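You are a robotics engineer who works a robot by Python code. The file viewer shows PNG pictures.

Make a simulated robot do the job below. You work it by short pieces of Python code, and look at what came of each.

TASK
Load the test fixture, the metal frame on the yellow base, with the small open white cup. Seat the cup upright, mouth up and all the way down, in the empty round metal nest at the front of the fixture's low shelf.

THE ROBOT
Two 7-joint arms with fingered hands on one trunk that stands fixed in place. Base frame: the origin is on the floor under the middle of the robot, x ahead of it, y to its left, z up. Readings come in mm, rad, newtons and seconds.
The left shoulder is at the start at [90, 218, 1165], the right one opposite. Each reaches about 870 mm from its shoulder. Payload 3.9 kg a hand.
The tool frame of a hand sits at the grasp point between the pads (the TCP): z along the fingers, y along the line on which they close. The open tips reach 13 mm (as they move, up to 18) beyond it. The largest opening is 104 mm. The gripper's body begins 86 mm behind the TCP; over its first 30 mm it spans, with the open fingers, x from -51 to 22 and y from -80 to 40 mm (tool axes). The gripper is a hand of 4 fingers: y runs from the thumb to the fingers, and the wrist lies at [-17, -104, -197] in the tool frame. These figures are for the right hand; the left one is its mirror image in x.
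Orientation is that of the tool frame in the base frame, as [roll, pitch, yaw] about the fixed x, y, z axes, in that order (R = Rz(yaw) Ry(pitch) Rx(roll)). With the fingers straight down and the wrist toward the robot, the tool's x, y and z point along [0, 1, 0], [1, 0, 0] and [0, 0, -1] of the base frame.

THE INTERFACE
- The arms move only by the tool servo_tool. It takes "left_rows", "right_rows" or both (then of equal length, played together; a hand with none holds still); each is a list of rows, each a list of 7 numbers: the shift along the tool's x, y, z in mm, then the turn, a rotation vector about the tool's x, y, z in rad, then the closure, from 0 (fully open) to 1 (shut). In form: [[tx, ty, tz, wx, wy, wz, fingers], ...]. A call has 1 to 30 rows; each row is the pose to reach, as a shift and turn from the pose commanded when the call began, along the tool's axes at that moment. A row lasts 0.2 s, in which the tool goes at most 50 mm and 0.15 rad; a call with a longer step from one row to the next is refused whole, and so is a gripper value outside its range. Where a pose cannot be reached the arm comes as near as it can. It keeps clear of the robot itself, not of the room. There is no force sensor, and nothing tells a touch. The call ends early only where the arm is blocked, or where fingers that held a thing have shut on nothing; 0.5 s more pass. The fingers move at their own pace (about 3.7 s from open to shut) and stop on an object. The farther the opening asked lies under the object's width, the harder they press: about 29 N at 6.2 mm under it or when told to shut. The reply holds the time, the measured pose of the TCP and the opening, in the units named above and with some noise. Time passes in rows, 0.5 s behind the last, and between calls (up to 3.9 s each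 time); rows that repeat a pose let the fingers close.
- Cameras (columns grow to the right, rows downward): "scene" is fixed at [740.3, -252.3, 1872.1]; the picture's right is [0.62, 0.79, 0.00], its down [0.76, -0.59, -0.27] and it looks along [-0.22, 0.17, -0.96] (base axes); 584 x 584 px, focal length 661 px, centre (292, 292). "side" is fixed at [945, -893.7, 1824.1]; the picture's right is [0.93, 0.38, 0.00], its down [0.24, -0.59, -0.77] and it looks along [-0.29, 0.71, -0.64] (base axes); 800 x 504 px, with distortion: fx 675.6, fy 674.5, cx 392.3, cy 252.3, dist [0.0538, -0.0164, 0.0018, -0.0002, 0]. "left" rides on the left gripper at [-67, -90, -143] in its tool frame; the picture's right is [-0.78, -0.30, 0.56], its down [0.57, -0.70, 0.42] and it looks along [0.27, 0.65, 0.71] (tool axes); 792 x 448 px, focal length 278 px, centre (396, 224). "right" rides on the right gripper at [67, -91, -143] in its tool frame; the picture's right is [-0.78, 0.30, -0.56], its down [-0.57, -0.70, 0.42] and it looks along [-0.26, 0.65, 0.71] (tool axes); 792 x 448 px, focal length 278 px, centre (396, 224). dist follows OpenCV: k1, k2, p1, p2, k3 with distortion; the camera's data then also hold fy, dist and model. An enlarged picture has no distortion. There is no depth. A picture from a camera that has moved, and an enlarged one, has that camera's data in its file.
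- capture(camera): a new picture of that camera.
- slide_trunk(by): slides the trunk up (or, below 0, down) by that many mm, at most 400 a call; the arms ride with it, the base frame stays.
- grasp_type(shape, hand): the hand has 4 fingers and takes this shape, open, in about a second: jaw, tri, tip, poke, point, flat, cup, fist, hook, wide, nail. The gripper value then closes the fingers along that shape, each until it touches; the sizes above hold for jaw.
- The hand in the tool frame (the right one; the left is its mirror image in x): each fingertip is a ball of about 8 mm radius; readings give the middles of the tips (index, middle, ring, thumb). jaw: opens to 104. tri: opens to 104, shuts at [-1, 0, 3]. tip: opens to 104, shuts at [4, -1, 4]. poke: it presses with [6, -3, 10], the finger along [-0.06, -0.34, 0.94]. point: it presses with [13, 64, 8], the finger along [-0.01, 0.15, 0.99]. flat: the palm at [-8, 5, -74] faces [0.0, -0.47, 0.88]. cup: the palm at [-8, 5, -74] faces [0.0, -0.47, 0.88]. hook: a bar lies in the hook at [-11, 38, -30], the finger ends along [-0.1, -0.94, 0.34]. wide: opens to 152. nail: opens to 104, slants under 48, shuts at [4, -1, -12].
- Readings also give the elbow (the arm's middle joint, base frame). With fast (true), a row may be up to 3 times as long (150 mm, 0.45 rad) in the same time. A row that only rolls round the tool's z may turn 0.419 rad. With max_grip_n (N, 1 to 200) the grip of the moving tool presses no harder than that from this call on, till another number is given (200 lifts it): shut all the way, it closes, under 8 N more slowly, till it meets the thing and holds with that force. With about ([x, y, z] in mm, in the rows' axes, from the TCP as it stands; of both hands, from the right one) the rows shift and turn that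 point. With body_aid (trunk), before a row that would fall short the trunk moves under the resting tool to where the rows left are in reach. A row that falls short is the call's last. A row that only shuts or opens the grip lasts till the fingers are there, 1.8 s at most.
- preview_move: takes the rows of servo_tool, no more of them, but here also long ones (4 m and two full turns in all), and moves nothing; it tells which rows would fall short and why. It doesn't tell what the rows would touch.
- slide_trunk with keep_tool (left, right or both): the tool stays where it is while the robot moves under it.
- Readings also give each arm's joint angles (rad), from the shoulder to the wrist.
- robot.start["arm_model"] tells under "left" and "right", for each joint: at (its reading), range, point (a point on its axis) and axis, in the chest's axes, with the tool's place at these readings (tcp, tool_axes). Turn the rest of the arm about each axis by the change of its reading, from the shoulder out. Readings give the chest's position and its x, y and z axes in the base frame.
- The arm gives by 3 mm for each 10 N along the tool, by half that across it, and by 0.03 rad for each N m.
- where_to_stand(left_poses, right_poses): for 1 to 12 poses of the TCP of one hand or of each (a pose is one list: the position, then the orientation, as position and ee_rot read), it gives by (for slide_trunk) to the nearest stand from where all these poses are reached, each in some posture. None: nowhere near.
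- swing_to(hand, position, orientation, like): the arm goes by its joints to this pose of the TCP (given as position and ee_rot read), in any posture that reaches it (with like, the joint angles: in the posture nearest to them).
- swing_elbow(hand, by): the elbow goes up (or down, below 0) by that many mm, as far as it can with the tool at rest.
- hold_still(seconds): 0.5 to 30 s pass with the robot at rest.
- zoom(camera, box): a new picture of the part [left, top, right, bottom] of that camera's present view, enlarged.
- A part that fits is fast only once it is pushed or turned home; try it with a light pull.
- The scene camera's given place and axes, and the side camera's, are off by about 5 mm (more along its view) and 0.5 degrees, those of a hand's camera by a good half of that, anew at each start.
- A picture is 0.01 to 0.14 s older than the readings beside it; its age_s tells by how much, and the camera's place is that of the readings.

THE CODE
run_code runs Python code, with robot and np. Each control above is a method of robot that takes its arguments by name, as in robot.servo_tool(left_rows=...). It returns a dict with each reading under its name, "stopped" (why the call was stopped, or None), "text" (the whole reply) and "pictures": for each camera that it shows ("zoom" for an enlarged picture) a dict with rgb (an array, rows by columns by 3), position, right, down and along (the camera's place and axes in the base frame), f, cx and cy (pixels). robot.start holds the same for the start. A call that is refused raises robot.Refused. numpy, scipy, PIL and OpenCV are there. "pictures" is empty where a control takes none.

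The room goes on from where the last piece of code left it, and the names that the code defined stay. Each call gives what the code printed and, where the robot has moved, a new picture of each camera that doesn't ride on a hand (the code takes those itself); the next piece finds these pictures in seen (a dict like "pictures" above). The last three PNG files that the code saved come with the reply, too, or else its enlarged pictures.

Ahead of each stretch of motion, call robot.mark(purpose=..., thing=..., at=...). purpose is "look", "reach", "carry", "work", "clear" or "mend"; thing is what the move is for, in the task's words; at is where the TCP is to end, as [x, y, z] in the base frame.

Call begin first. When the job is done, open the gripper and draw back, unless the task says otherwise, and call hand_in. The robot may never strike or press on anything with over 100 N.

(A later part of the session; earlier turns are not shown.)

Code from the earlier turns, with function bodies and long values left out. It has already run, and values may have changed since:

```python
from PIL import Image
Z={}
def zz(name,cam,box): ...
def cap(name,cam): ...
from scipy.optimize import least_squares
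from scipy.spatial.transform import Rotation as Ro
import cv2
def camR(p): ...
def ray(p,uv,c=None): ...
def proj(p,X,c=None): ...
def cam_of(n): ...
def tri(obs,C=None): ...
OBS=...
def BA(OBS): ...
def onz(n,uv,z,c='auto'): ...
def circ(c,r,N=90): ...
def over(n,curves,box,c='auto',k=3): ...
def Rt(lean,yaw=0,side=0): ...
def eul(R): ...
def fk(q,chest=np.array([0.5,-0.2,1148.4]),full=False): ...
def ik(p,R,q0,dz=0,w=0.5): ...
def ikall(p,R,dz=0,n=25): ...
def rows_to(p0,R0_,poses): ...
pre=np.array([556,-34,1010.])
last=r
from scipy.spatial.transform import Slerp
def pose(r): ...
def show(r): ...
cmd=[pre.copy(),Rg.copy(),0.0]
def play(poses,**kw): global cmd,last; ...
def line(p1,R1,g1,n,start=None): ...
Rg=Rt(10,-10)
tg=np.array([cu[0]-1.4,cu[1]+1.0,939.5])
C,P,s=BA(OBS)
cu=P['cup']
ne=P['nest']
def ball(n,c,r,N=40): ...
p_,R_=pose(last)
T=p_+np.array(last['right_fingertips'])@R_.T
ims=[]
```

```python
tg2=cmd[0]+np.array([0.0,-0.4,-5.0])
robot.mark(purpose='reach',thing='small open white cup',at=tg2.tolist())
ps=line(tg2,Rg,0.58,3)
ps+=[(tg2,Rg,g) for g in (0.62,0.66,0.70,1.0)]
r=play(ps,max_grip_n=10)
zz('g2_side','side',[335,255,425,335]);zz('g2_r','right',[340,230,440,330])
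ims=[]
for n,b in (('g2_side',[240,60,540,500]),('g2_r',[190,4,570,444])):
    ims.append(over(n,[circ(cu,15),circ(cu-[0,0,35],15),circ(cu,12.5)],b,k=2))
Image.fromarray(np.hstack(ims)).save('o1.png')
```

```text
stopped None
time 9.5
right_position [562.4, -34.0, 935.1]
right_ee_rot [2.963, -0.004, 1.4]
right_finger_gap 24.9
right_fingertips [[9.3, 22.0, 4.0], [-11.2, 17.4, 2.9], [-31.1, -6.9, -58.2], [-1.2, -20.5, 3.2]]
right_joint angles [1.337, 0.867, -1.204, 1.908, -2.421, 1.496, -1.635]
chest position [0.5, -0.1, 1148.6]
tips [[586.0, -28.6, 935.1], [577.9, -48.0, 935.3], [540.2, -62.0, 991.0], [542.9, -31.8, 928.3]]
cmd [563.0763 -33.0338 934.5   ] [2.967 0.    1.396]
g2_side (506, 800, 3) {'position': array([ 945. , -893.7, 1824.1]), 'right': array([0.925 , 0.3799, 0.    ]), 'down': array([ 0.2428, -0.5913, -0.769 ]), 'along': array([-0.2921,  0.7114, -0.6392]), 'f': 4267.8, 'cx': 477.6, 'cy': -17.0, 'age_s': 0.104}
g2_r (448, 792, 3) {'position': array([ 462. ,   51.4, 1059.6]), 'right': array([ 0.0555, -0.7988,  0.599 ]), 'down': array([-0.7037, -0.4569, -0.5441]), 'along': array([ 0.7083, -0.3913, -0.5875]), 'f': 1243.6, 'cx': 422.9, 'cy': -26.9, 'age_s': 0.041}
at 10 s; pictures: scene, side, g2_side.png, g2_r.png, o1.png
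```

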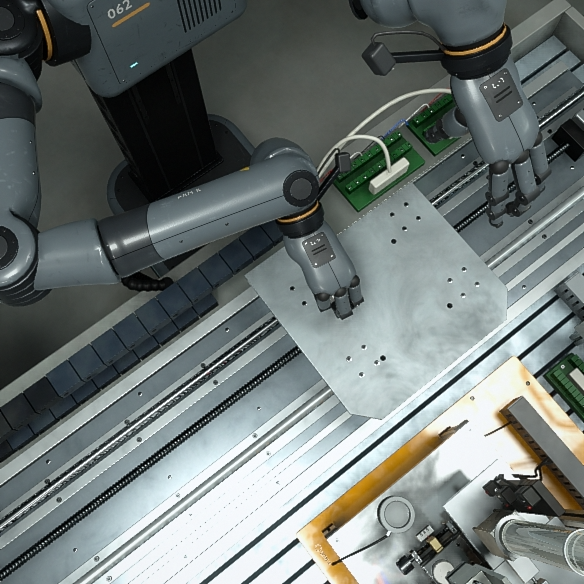

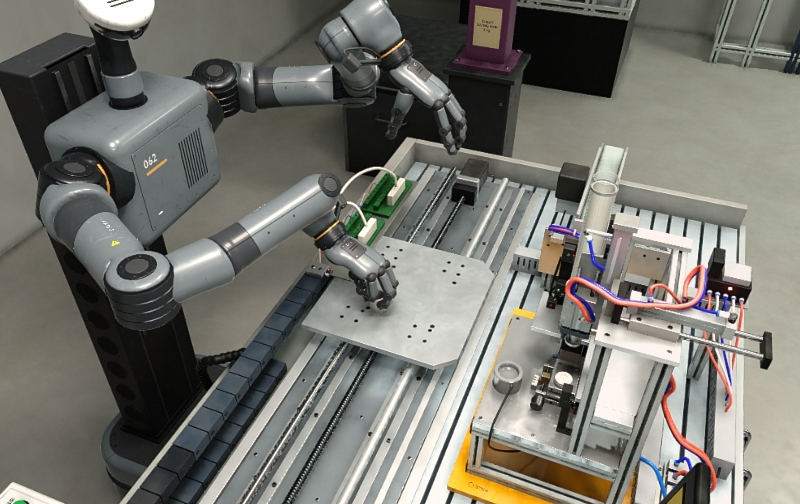

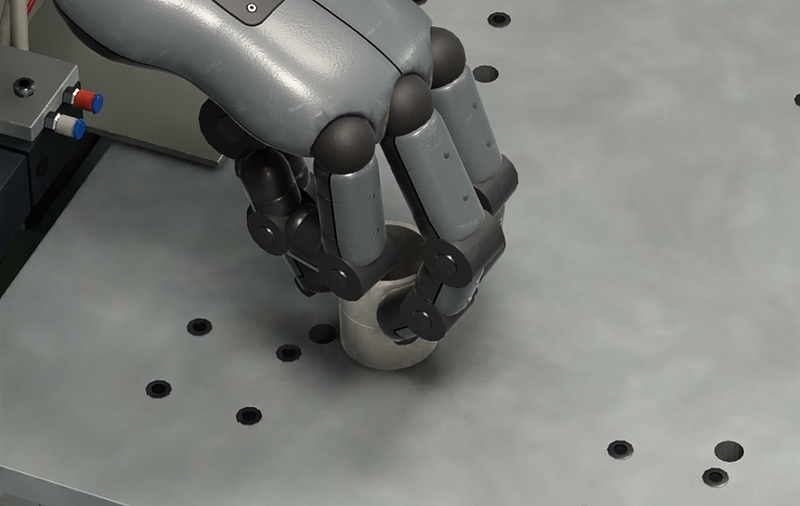

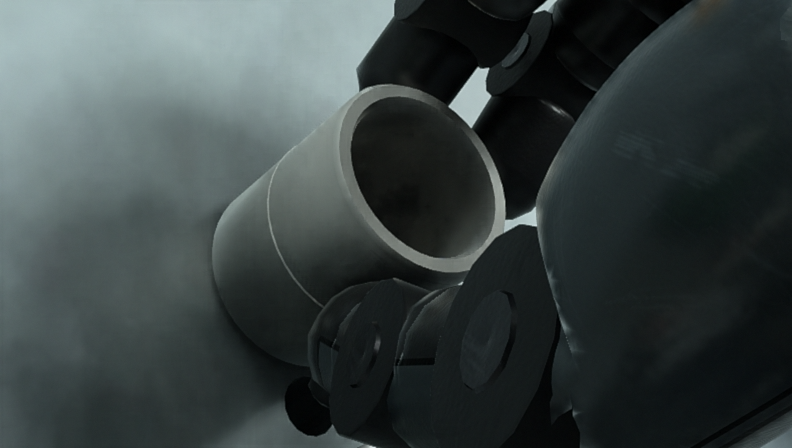

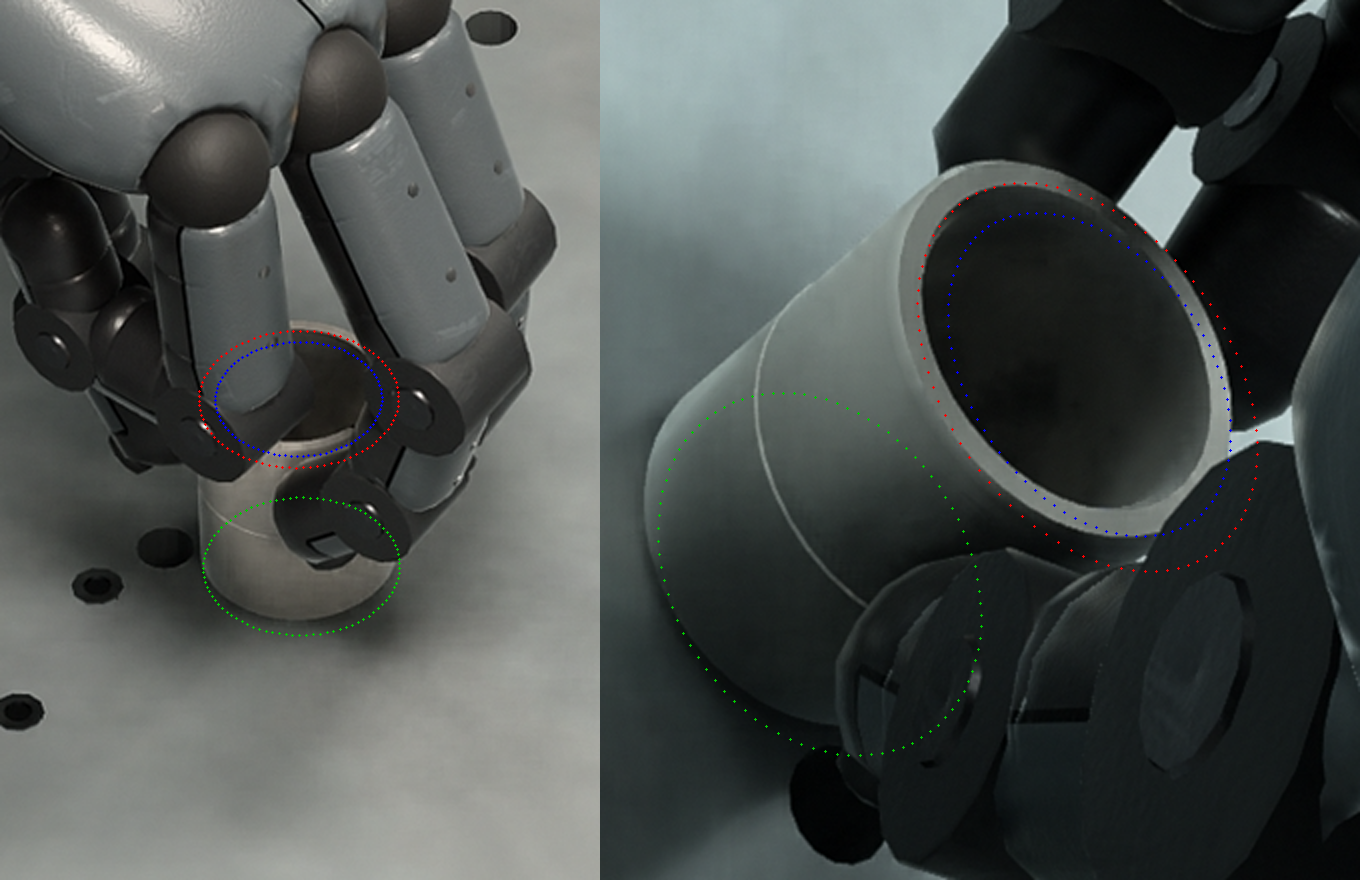

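```python
hov=np.array([844.5,-174.5,1042.])
B=np.array([cmd[0],cmd[0]+[0,0,110],[670,-182,1062],hov])
t=np.linspace(0,1,400)[:,None];cv=(1-t)**3*B[0]+3*(1-t)**2*t*B[1]+3*(1-t)*t*t*B[2]+t**3*B[3]
L=np.r_[0,np.cumsum(np.linalg.norm(np.diff(cv,axis=0),axis=1))]
n=20;ps=[]
for i in range(1,n+1):
    u=i/n;s_=u*u*(3-2*u)*L[-1];ps.append((np.array([np.interp(s_,L,cv[:,j]) for j in range(3)]),Rg,1.0))
pv=robot.preview_move(right_rows=rows_to(cmd[0],cmd[1],ps));print(pv['text'])
if pv['text'].startswith('every row'):
    robot.mark(purpose='carry',thing='small open white cup',at=hov.tolist())
    r=play(ps)
    zz('h1_side','side',[468,320,548,404]);zz('h1_r','right',[325,235,445,355]);zz('h1_l','left',[520,35,620,125])
```

```text
every row is in reach
right fingertips at the last pose, as now bent (base frame): [[868.0, -169.0, 1042.0], [860.0, -188.0, 1042.0], [823.0, -201.0, 1098.0], [825.0, -172.0, 1036.0]]
stopped None
time 13.9
right_position [844.3, -173.3, 1042.5]
right_ee_rot [2.964, -0.004, 1.402]
right_finger_gap 21.5
right_fingertips [[9.6, 21.4, 4.0], [-11.8, 14.0, 2.6], [-29.2, -4.1, -64.8], [-0.3, -19.0, 3.8]]
right_joint angles [1.543, 0.559, -1.028, 0.456, -2.091, 0.958, -2.698]
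chest position [0.6, 0.0, 1148.6]
tips [[867.4, -167.5, 1042.4], [856.4, -187.3, 1042.4], [824.1, -199.7, 1105.4], [826.5, -170.5, 1035.4]]
cmd [ 844.5 -174.5 1042. ] [2.967 0.    1.396]
h1_side (506, 800, 3) {'position': array([ 945. , -893.7, 1824.1]), 'right': array([0.925 , 0.3799, 0.    ]), 'down': array([ 0.2428, -0.5913, -0.769 ]), 'along': array([-0.2921,  0.7114, -0.6392]), 'f': 4078.1, 'cx': -295.9, 'cy': -407.5, 'age_s': 0.11}
h1_r (448, 792, 3) {'position': array([ 743.1,  -88.4, 1165.9]), 'right': array([ 0.0585, -0.7983,  0.5994]), 'down': array([-0.7028, -0.4593, -0.5432]), 'along': array([ 0.7089, -0.3895, -0.588 ]), 'f': 1036.3, 'cx': 437.1, 'cy': -41.1, 'age_s': 0.046}
h1_l (448, 792, 3) {'position': array([ 507.1,   36.9, 1353.7]), 'right': array([-0.2958, -0.7761, -0.557 ]), 'down': array([-0.702 ,  0.5721, -0.4242]), 'along': array([ 0.6478,  0.2655, -0.714 ]), 'f': 1381.7, 'cx': -470.1, 'cy': 940.8, 'age_s': 0.027}
at 14 s; pictures: scene, side, h1_side.png, h1_r.png, h1_l.png
```

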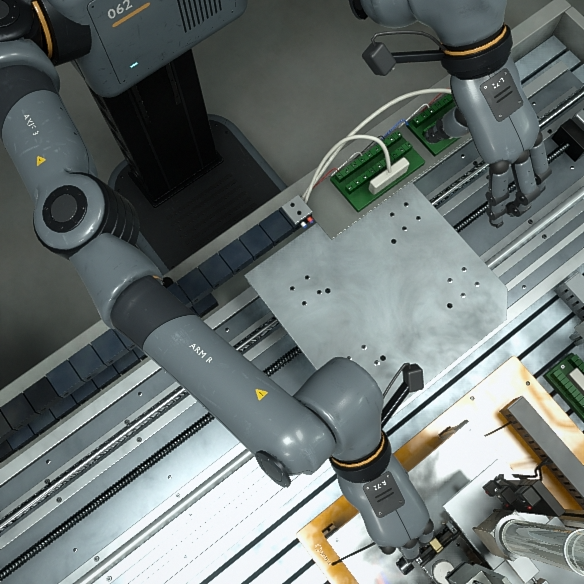

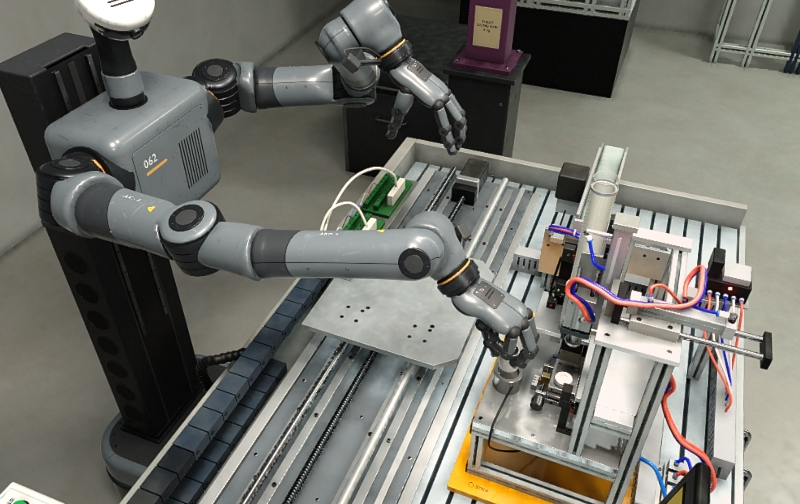

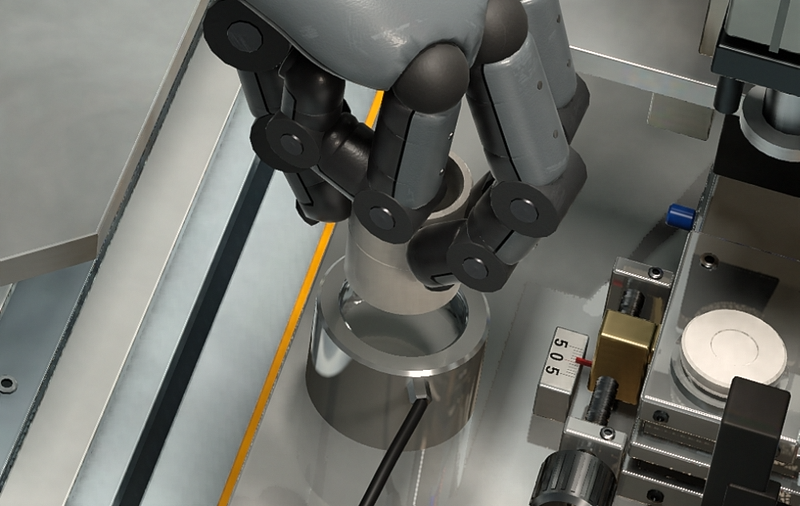

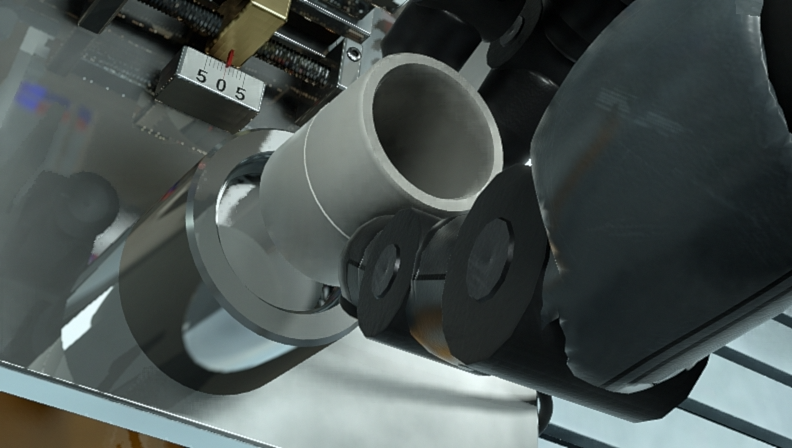

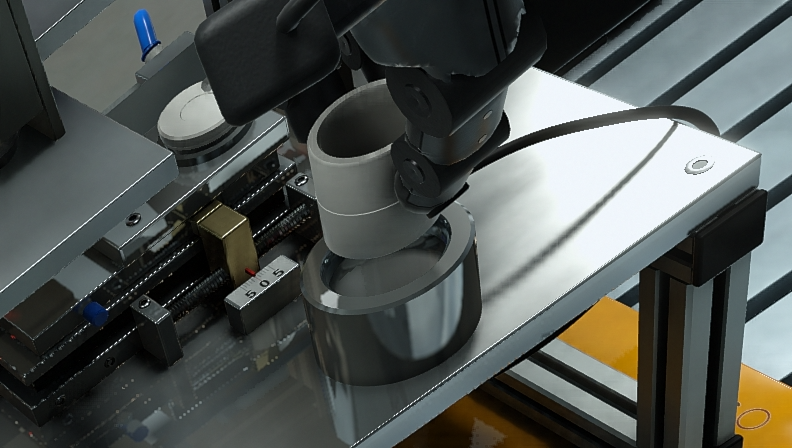

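```python
def crop(n,b,k=3,gam=0.7):
    im=Z[n]['rgb'][b[1]:b[3],b[0]:b[2]];im=(255*(im/255.)**gam).astype(np.uint8)
    return cv2.resize(im,None,fx=k,fy=k,interpolation=cv2.INTER_CUBIC)
Image.fromarray(crop('h1_r',[170,40,520,360])).save('a.png')
Image.fromarray(crop('h1_l',[280,60,500,330],4)).save('b.png')
Image.fromarray(crop('h1_side',[290,140,510,400],4)).save('c.png')
```

```text
at 14 s; pictures: a.png, b.png, c.png
```

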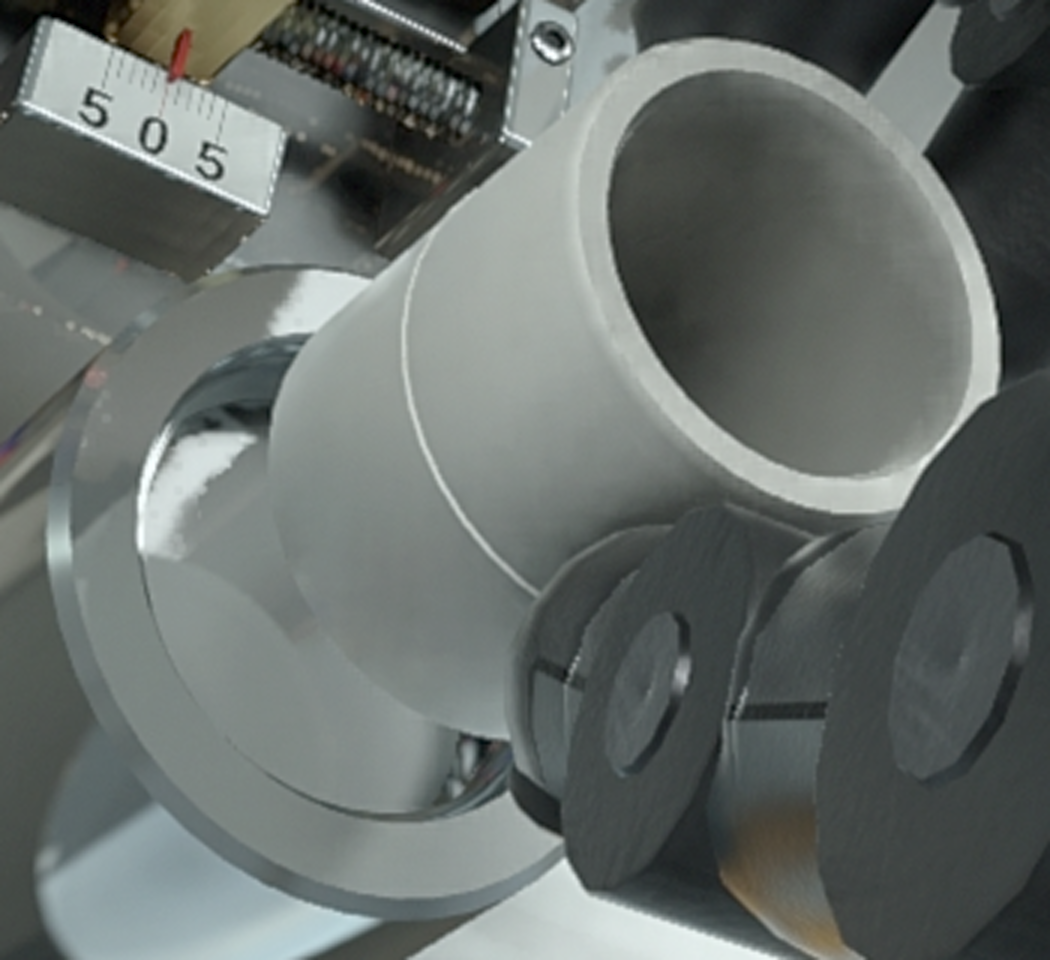

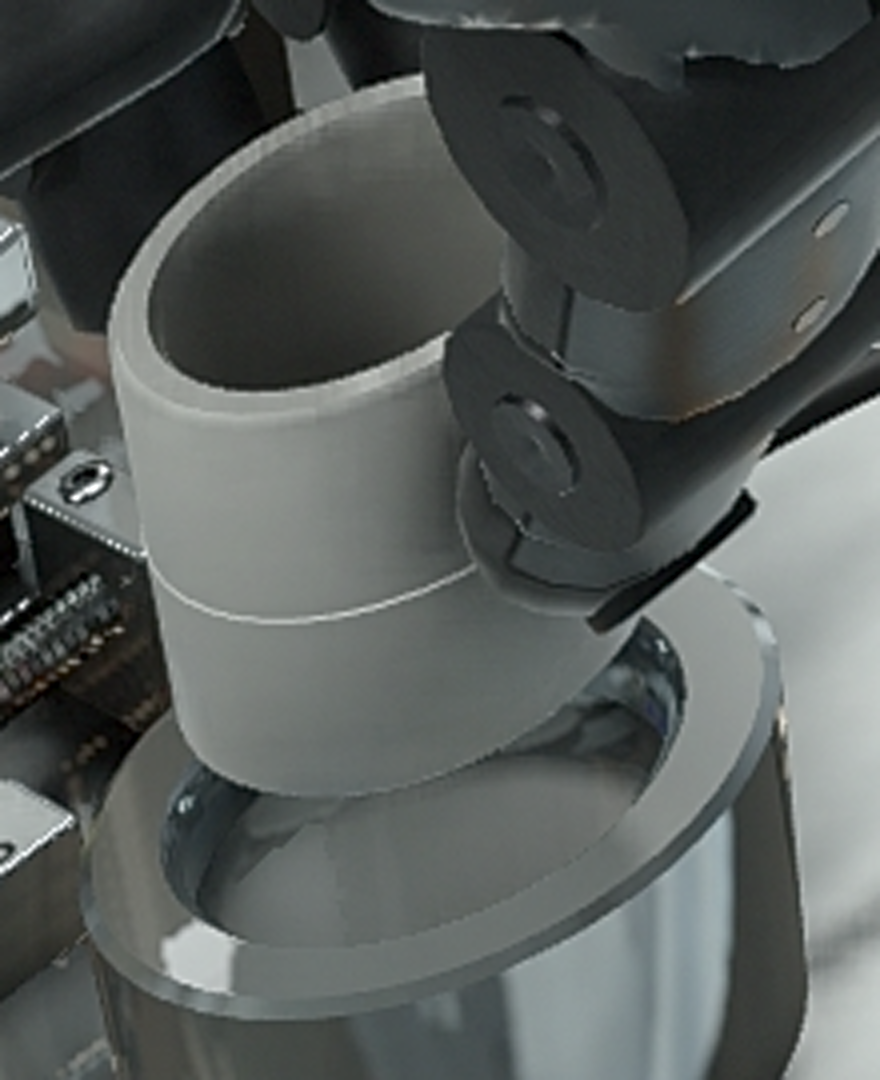

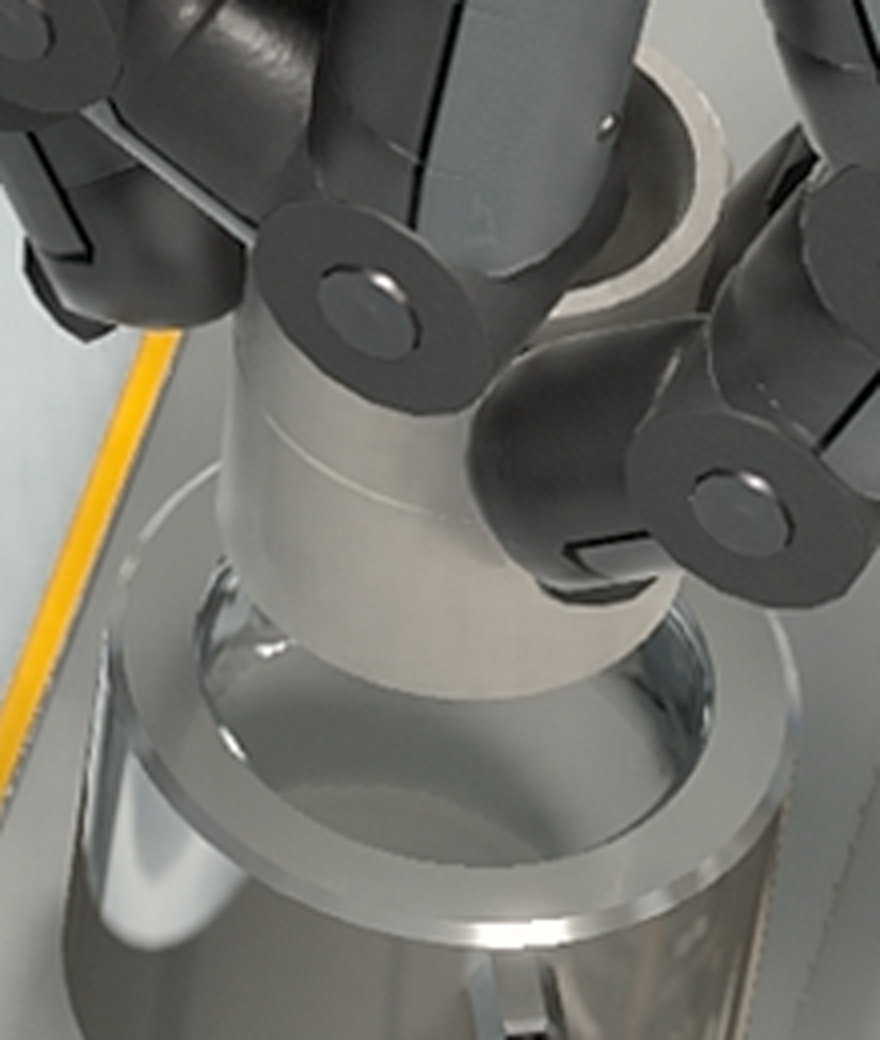

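```python
def cv_(pts,o,k): return np.array(pts,float)/k+np.array(o)
E={
'h1_r':dict(
 rim=cv_([(609,205),(622,135),(660,90),(730,69),(800,90),(870,135),(930,210),(965,290),(972,360),(955,420),(900,468),(840,477),(770,458),(700,410),(650,345),(620,275)],(170,40),3),
 seam=cv_([(420,260),(407,310),(406,370),(418,435),(445,497),(485,550),(525,588)],(170,40),3),
 bot=cv_([(272,410),(268,470),(285,550),(318,620),(385,692),(440,723),(495,738)],(170,40),3),
 nin=cv_([(300,334),(250,343),(200,378),(160,430),(137,500),(145,590),(230,738),(300,793),(400,820),(470,810)],(170,40),3),
 nout=cv_([(47,540),(62,630),(105,730),(160,805),(240,868),(330,906),(420,919),(500,902)],(170,40),3)),
'h1_l':dict(
 rim=cv_([(149,315),(165,260),(215,198),(280,150),(350,115),(165,358),(205,384),(260,392),(330,382),(400,355),(440,333)],(280,60),4),
 seam=cv_([(165,585),(210,612),(270,622),(340,616),(410,594),(465,570)],(280,60),4),
 bot=cv_([(200,758),(250,787),(330,797),(410,784),(490,755),(560,710),(615,660)],(280,60),4),
 nin=cv_([(180,785),(161,845),(178,900),(240,940),(330,946),(430,930),(530,888),(610,832),(665,765),(686,695),(672,645)],(280,60),4),
 nout=cv_([(110,965),(180,1003),(280,1019),(400,1005),(520,962),(630,897),(720,820),(770,740)],(280,60),4)),
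'h1_side':dict(
 rim=cv_([(650,77),(680,115),(696,165),(685,220),(645,260),(580,288)],(290,140),4),
 seam=cv_([(272,425),(320,467),(370,494),(420,511)],(290,140),4),
 bot=cv_([(228,560),(260,612),(320,660),(400,690),(480,700),(560,688),(630,652),(672,605)],(290,140),4),
 nin=cv_([(205,590),(192,640),(205,710),(255,780),(330,830),(410,860),(500,867),(600,845),(675,792),(714,715),(708,645)],(290,140),4),
 nout=cv_([(135,750),(190,825),(270,885),(370,928),(500,949),(620,932),(720,882),(780,805)],(290,140),4)),
}
def circ3(c,a,r,N=720):
    a=a/np.linalg.norm(a);u=np.cross(a,[0,1.,0]);u/=np.linalg.norm(u);v=np.cross(a,u);t=np.linspace(0,2*np.pi,N,endpoint=False)
    return c+r*(np.outer(np.cos(t),u)+np.outer(np.sin(t),v))
def sd(U,pts):
    d=np.linalg.norm(U[None]-pts[:,None],axis=2);i=d.argmin(1);T=U[(i+1)%len(U)]-U[i-1];T/=np.linalg.norm(T,axis=1)[:,None]
    w=pts-U[i];return T[:,0]*w[:,1]-T[:,1]*w[:,0]
def fitcup(E,b0):
    ns=list(E)
    def res(v,det=False):
        b=v[:3];a=np.array([v[3],v[4],1.]);a/=np.linalg.norm(a);rin,hs,rb,rn,H=v[5:10];out={}
        out['prior']=np.r_[(rin-12.5)/.2,(hs-16)/1,(rb-14.9)/.2,(rn-17)/.3,(H-35)/.3]
        for j,n in enumerate(ns):
            d=v[10+3*j:13+3*j];c=C[cam_of(n)].copy();c[:3]+=d;out[n+'p']=d/1.0
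            M=dict(rim=(b+H*a,a,rin),seam=(b+hs*a,a,15),bot=(b+0.4*a,a,rb),nin=(ne,np.array([0,0,1.]),rn),nout=(ne-[0,0,1],np.array([0,0,1.]),22.5))
            for k,pt in E[n].items(): out[n+k]=sd(proj(Z[n],circ3(*M[k]),c),pt)/0.6
        return out if det else np.concatenate(list(out.values()))
    s=least_squares(res,np.r_[b0,0,0,12.5,16,14.9,17,35,np.zeros(3*len(ns))],x_scale='jac',loss='soft_l1')
    print('bottom',s.x[:3].round(2),'rel nest',(s.x[:3]-ne).round(2),'tilt deg',np.degrees(s.x[3:5]).round(2),'shape',s.x[5:10].round(2),'cam',s.x[10:].round(2),'rms',np.sqrt(np.mean(s.fun**2)).round(2))
    print('sd',np.sqrt(np.diag(np.linalg.inv(s.jac.T@s.jac)))[:5].round(3))
    a=np.array([s.x[3],s.x[4],1.]);return s.x[:3],a/np.linalg.norm(a),s
b,a,s=fitcup(E,[846,-169,1014])
```

```text
bottom [ 844.66 -171.38 1013.09] rel nest [-1.52 -0.35 13.13] tilt deg [-1.7   1.44] shape [12.43 16.9  14.94 16.81 34.7 ] cam [ 0.29  1.86 -1.24  0.76  0.26 -0.   -0.18  0.18  0.2 ] rms 0.8
sd [0.093 0.091 0.179 0.003 0.003]
at 14 s; pictures: none, as the robot has not moved
```

```python
a_des=np.array([np.radians(-0.9),0,1.]);a_des/=np.linalg.norm(a_des)
dR=Ro.from_rotvec(np.cross(a,a_des)).as_matrix()
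bt=ne+[0,0,3.0]
p1=bt+dR@(cmd[0]-b);R1=dR@cmd[1]
ps=line(p1,R1,1.0,4)
pv=robot.preview_move(right_rows=rows_to(cmd[0],cmd[1],ps+[(p1+[1,0,-12],R1,1.0)]));print(pv['text'])
if pv['text'].startswith('every row'):
    robot.mark(purpose='carry',thing='small open white cup',at=p1.tolist())
    r=play(ps)
    zz('h2_side','side',[468,320,548,404]);zz('h2_r','right',[325,235,445,355]);zz('h2_l','left',[520,35,620,125])
    Image.fromarray(crop('h2_r',[170,40,520,360])).save('a.png')
    Image.fromarray(crop('h2_l',[280,60,500,330],4)).save('b.png')
    Image.fromarray(crop('h2_side',[290,140,510,400],4)).save('c.png')
```

```text
every row is in reach
right fingertips at the last pose, as now bent (base frame): [[870.0, -170.0, 1019.0], [861.0, -188.0, 1019.0], [828.0, -203.0, 1083.0], [829.0, -172.0, 1014.0]]
stopped None
time 15.1
right_position [846.6, -174.3, 1032.5]
right_ee_rot [2.981, -0.02, 1.398]
right_finger_gap 21.6
right_fingertips [[9.6, 21.4, 4.0], [-11.8, 14.0, 2.6], [-29.2, -4.1, -64.8], [-0.3, -19.0, 3.8]]
right_joint angles [1.538, 0.529, -1.012, 0.393, -2.072, 0.937, -2.731]
chest position [0.6, 0.0, 1148.6]
tips [[869.7, -168.6, 1032.2], [858.6, -188.4, 1031.9], [827.2, -201.8, 1095.2], [828.7, -171.3, 1025.7]]
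cmd [ 846.4257 -174.875  1031.7846] [ 2.985 -0.022  1.396]
h2_side (506, 800, 3) {'position': array([ 945. , -893.7, 1824.1]), 'right': array([0.925 , 0.3799, 0.    ]), 'down': array([ 0.2428, -0.5913, -0.769 ]), 'along': array([-0.2921,  0.7114, -0.6392]), 'f': 4078.1, 'cx': -295.9, 'cy': -407.5, 'age_s': 0.107}
h2_r (448, 792, 3) {'position': array([ 748.6,  -92.2, 1159.5]), 'right': array([ 0.0639, -0.8105,  0.5823]), 'down': array([-0.7114, -0.4461, -0.5431]), 'along': array([ 0.6999, -0.3796, -0.6051]), 'f': 1036.3, 'cx': 437.1, 'cy': -41.1, 'age_s': 0.043}
h2_l (448, 792, 3) {'position': array([ 507.1,   37. , 1353.7]), 'right': array([-0.2959, -0.7762, -0.5567]), 'down': array([-0.7021,  0.572 , -0.4243]), 'along': array([ 0.6477,  0.2653, -0.7141]), 'f': 1381.7, 'cx': -470.1, 'cy': 940.8, 'age_s': 0.023}
at 15 s; pictures: scene, side, a.png, b.png, c.png
```

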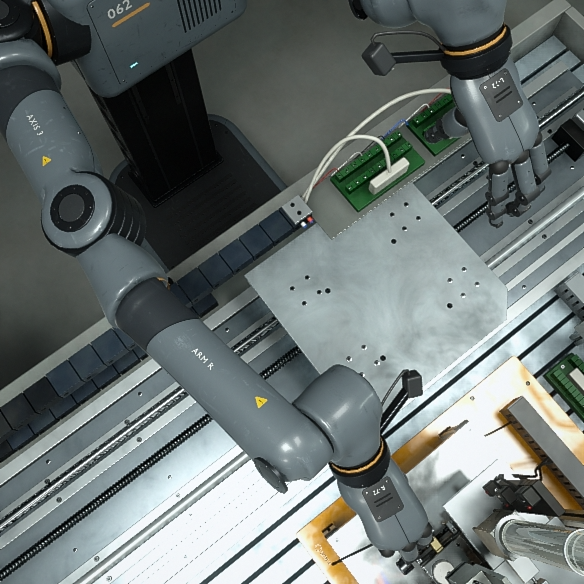

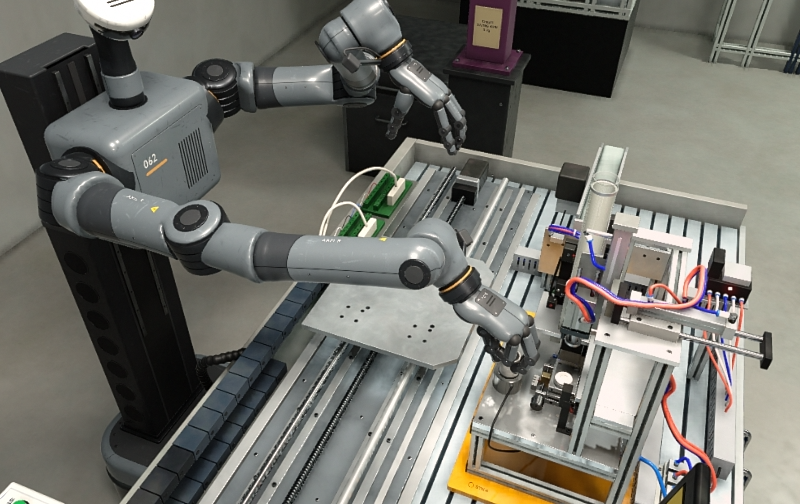

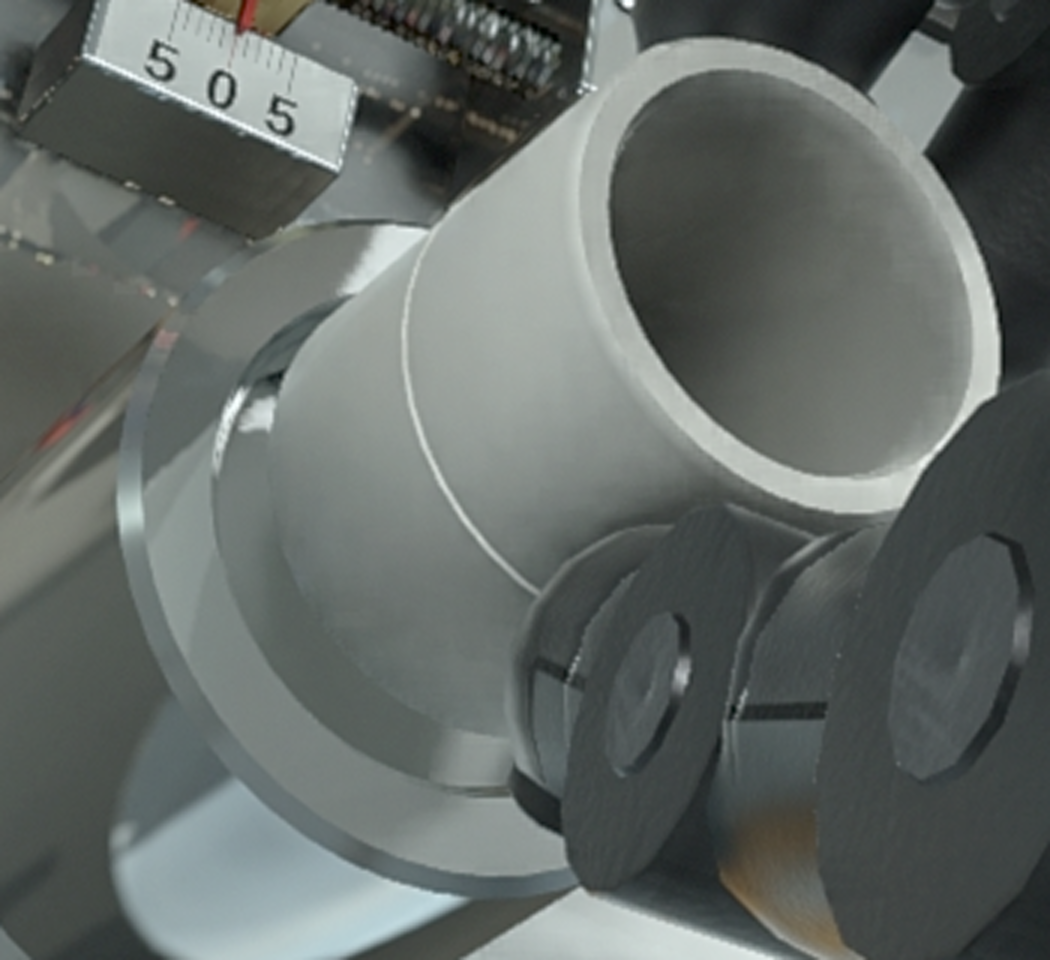

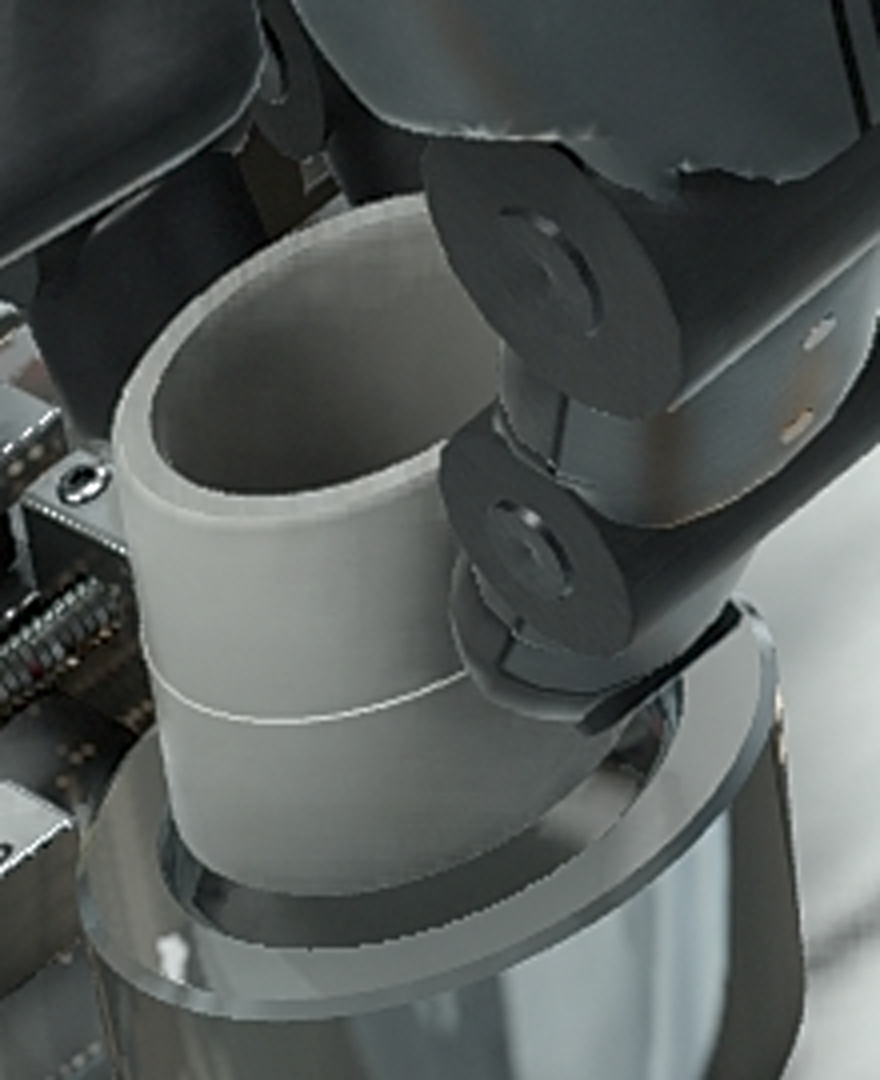

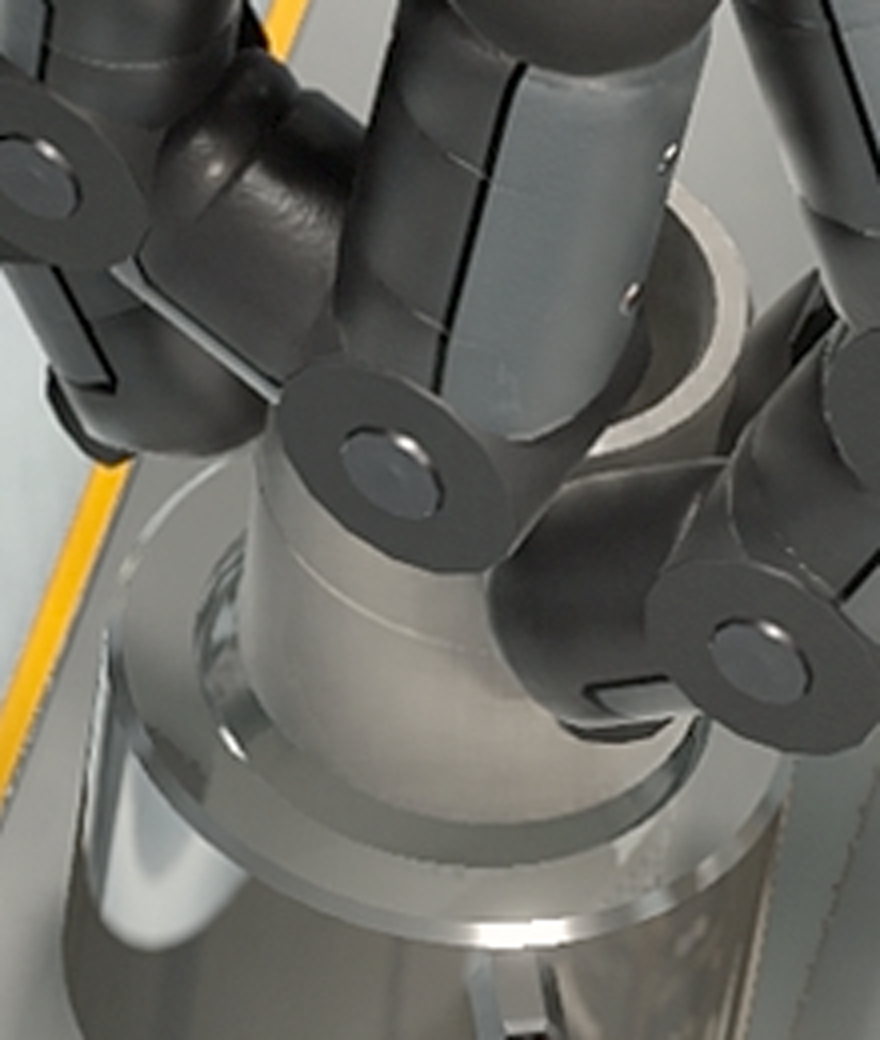

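```python
E2={
'h2_r':dict(rim=E['h1_r']['rim'],seam=E['h1_r']['seam'],bot=E['h1_r']['bot'],
 nin=cv_([(345,295),(290,322),(245,372),(215,450),(213,520),(237,600),(290,688),(360,752),(430,787),(500,797)],(170,40),3),
 nout=cv_([(117,500),(132,595),(172,695),(232,778),(310,842),(400,882),(490,897),(570,888)],(170,40),3)),
'h2_l':dict(
 rim=cv_([(151,425),(168,372),(215,313),(168,466),(210,491),(265,496),(330,487),(400,462),(440,441)],(280,60),4),
 seam=cv_([(160,680),(205,709),(270,722),(340,716),(410,695),(460,674)],(280,60),4),
 bot=cv_([(188,848),(240,882),(320,896),(400,886),(480,858),(550,810),(600,765)],(280,60),4),
 nin=cv_([(159,845),(176,900),(238,940),(328,947),(428,931),(528,888),(608,832),(663,765),(684,695)],(280,60),4),
 nout=E['h1_l']['nout']-[0.5,0]),
'h2_side':dict(
 rim=cv_([(672,213),(702,252),(717,305),(705,355),(667,397),(610,425)],(290,140),4),
 seam=cv_([(292,552),(340,596),(390,623),(440,641)],(290,140),4),
 bot=cv_([(243,680),(280,738),(340,786),(420,817),(500,825),(580,811),(645,778),(688,732)],(290,140),4),
 nin=E['h1_side']['nin'][:-2],nout=E['h1_side']['nout']),
}
b,a,s=fitcup(E2,ne+[0,0,3])
```

```text
bottom [ 847.07 -171.4  1002.29] rel nest [ 0.89 -0.37  2.32] tilt deg [-1.04  0.32] shape [12.42 16.96 14.96 16.78 34.68] cam [-1.39  2.88 -1.07  0.89  0.21 -0.03 -0.13  0.18  0.23] rms 0.89
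sd [0.101 0.097 0.209 0.003 0.003]
at 15 s; pictures: none, as the robot has not moved
```

```python
p0=cmd[0].copy();R1=cmd[1]
ps=[(p0+np.array(d),R1,1.0) for d in ([-0.4,0.15,-0.4],[-0.7,0.3,-1.3],[-0.7,0.3,-2.8],[-0.7,0.3,-4.8],[-0.7,0.3,-7],[-0.7,0.3,-9],[-0.7,0.3,-10.5],[-0.7,0.3,-11.4])]
robot.mark(purpose='carry',thing='small open white cup',at=ps[-1][0].tolist())
r=play(ps)
def trio(t):
    zz(t+'_side','side',[468,320,548,404]);zz(t+'_r','right',[325,235,445,355]);zz(t+'_l','left',[520,35,620,125])
    Image.fromarray(crop(t+'_r',[170,40,520,360])).save('a.png')
    Image.fromarray(crop(t+'_l',[280,60,500,330],4)).save('b.png')
    Image.fromarray(crop(t+'_side',[290,140,510,400],4)).save('c.png')
trio('h3')
```

```text
stopped None
time 16.9
right_position [846.9, -175.3, 1021.1]
right_ee_rot [2.979, -0.02, 1.399]
right_finger_gap 21.7
right_fingertips [[9.6, 21.4, 4.0], [-11.8, 14.0, 2.6], [-29.2, -4.1, -64.8], [-0.3, -19.0, 3.8]]
right_joint angles [1.52, 0.534, -1.019, 0.412, -2.075, 0.927, -2.716]
chest position [0.5, 0.0, 1148.6]
tips [[870.0, -169.6, 1020.8], [858.9, -189.4, 1020.6], [827.4, -202.8, 1083.8], [829.0, -172.4, 1014.3]]
cmd [ 845.7257 -174.575  1020.3846] [ 2.985 -0.022  1.396]
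h3_side (506, 800, 3) {'position': array([ 945. , -893.7, 1824.1]), 'right': array([0.925 , 0.3799, 0.    ]), 'down': array([ 0.2428, -0.5913, -0.769 ]), 'along': array([-0.2921,  0.7114, -0.6392]), 'f': 4078.1, 'cx': -295.9, 'cy': -407.5, 'age_s': 0.085}
h3_r (448, 792, 3) {'position': array([ 745.8,  -93.7, 1149.8]), 'right': array([ 0.0629, -0.8111,  0.5815]), 'down': array([-0.7114, -0.445 , -0.544 ]), 'along': array([ 0.7   , -0.3794, -0.605 ]), 'f': 1036.3, 'cx': 437.1, 'cy': -41.1, 'age_s': 0.055}
h3_l (448, 792, 3) {'position': array([ 507. ,   37. , 1353.7]), 'right': array([-0.2959, -0.7762, -0.5568]), 'down': array([-0.702 ,  0.572 , -0.4243]), 'along': array([ 0.6478,  0.2653, -0.7141]), 'f': 1381.7, 'cx': -470.1, 'cy': 940.8, 'age_s': 0.035}
at 17 s; pictures: scene, side, a.png, b.png, c.png
```

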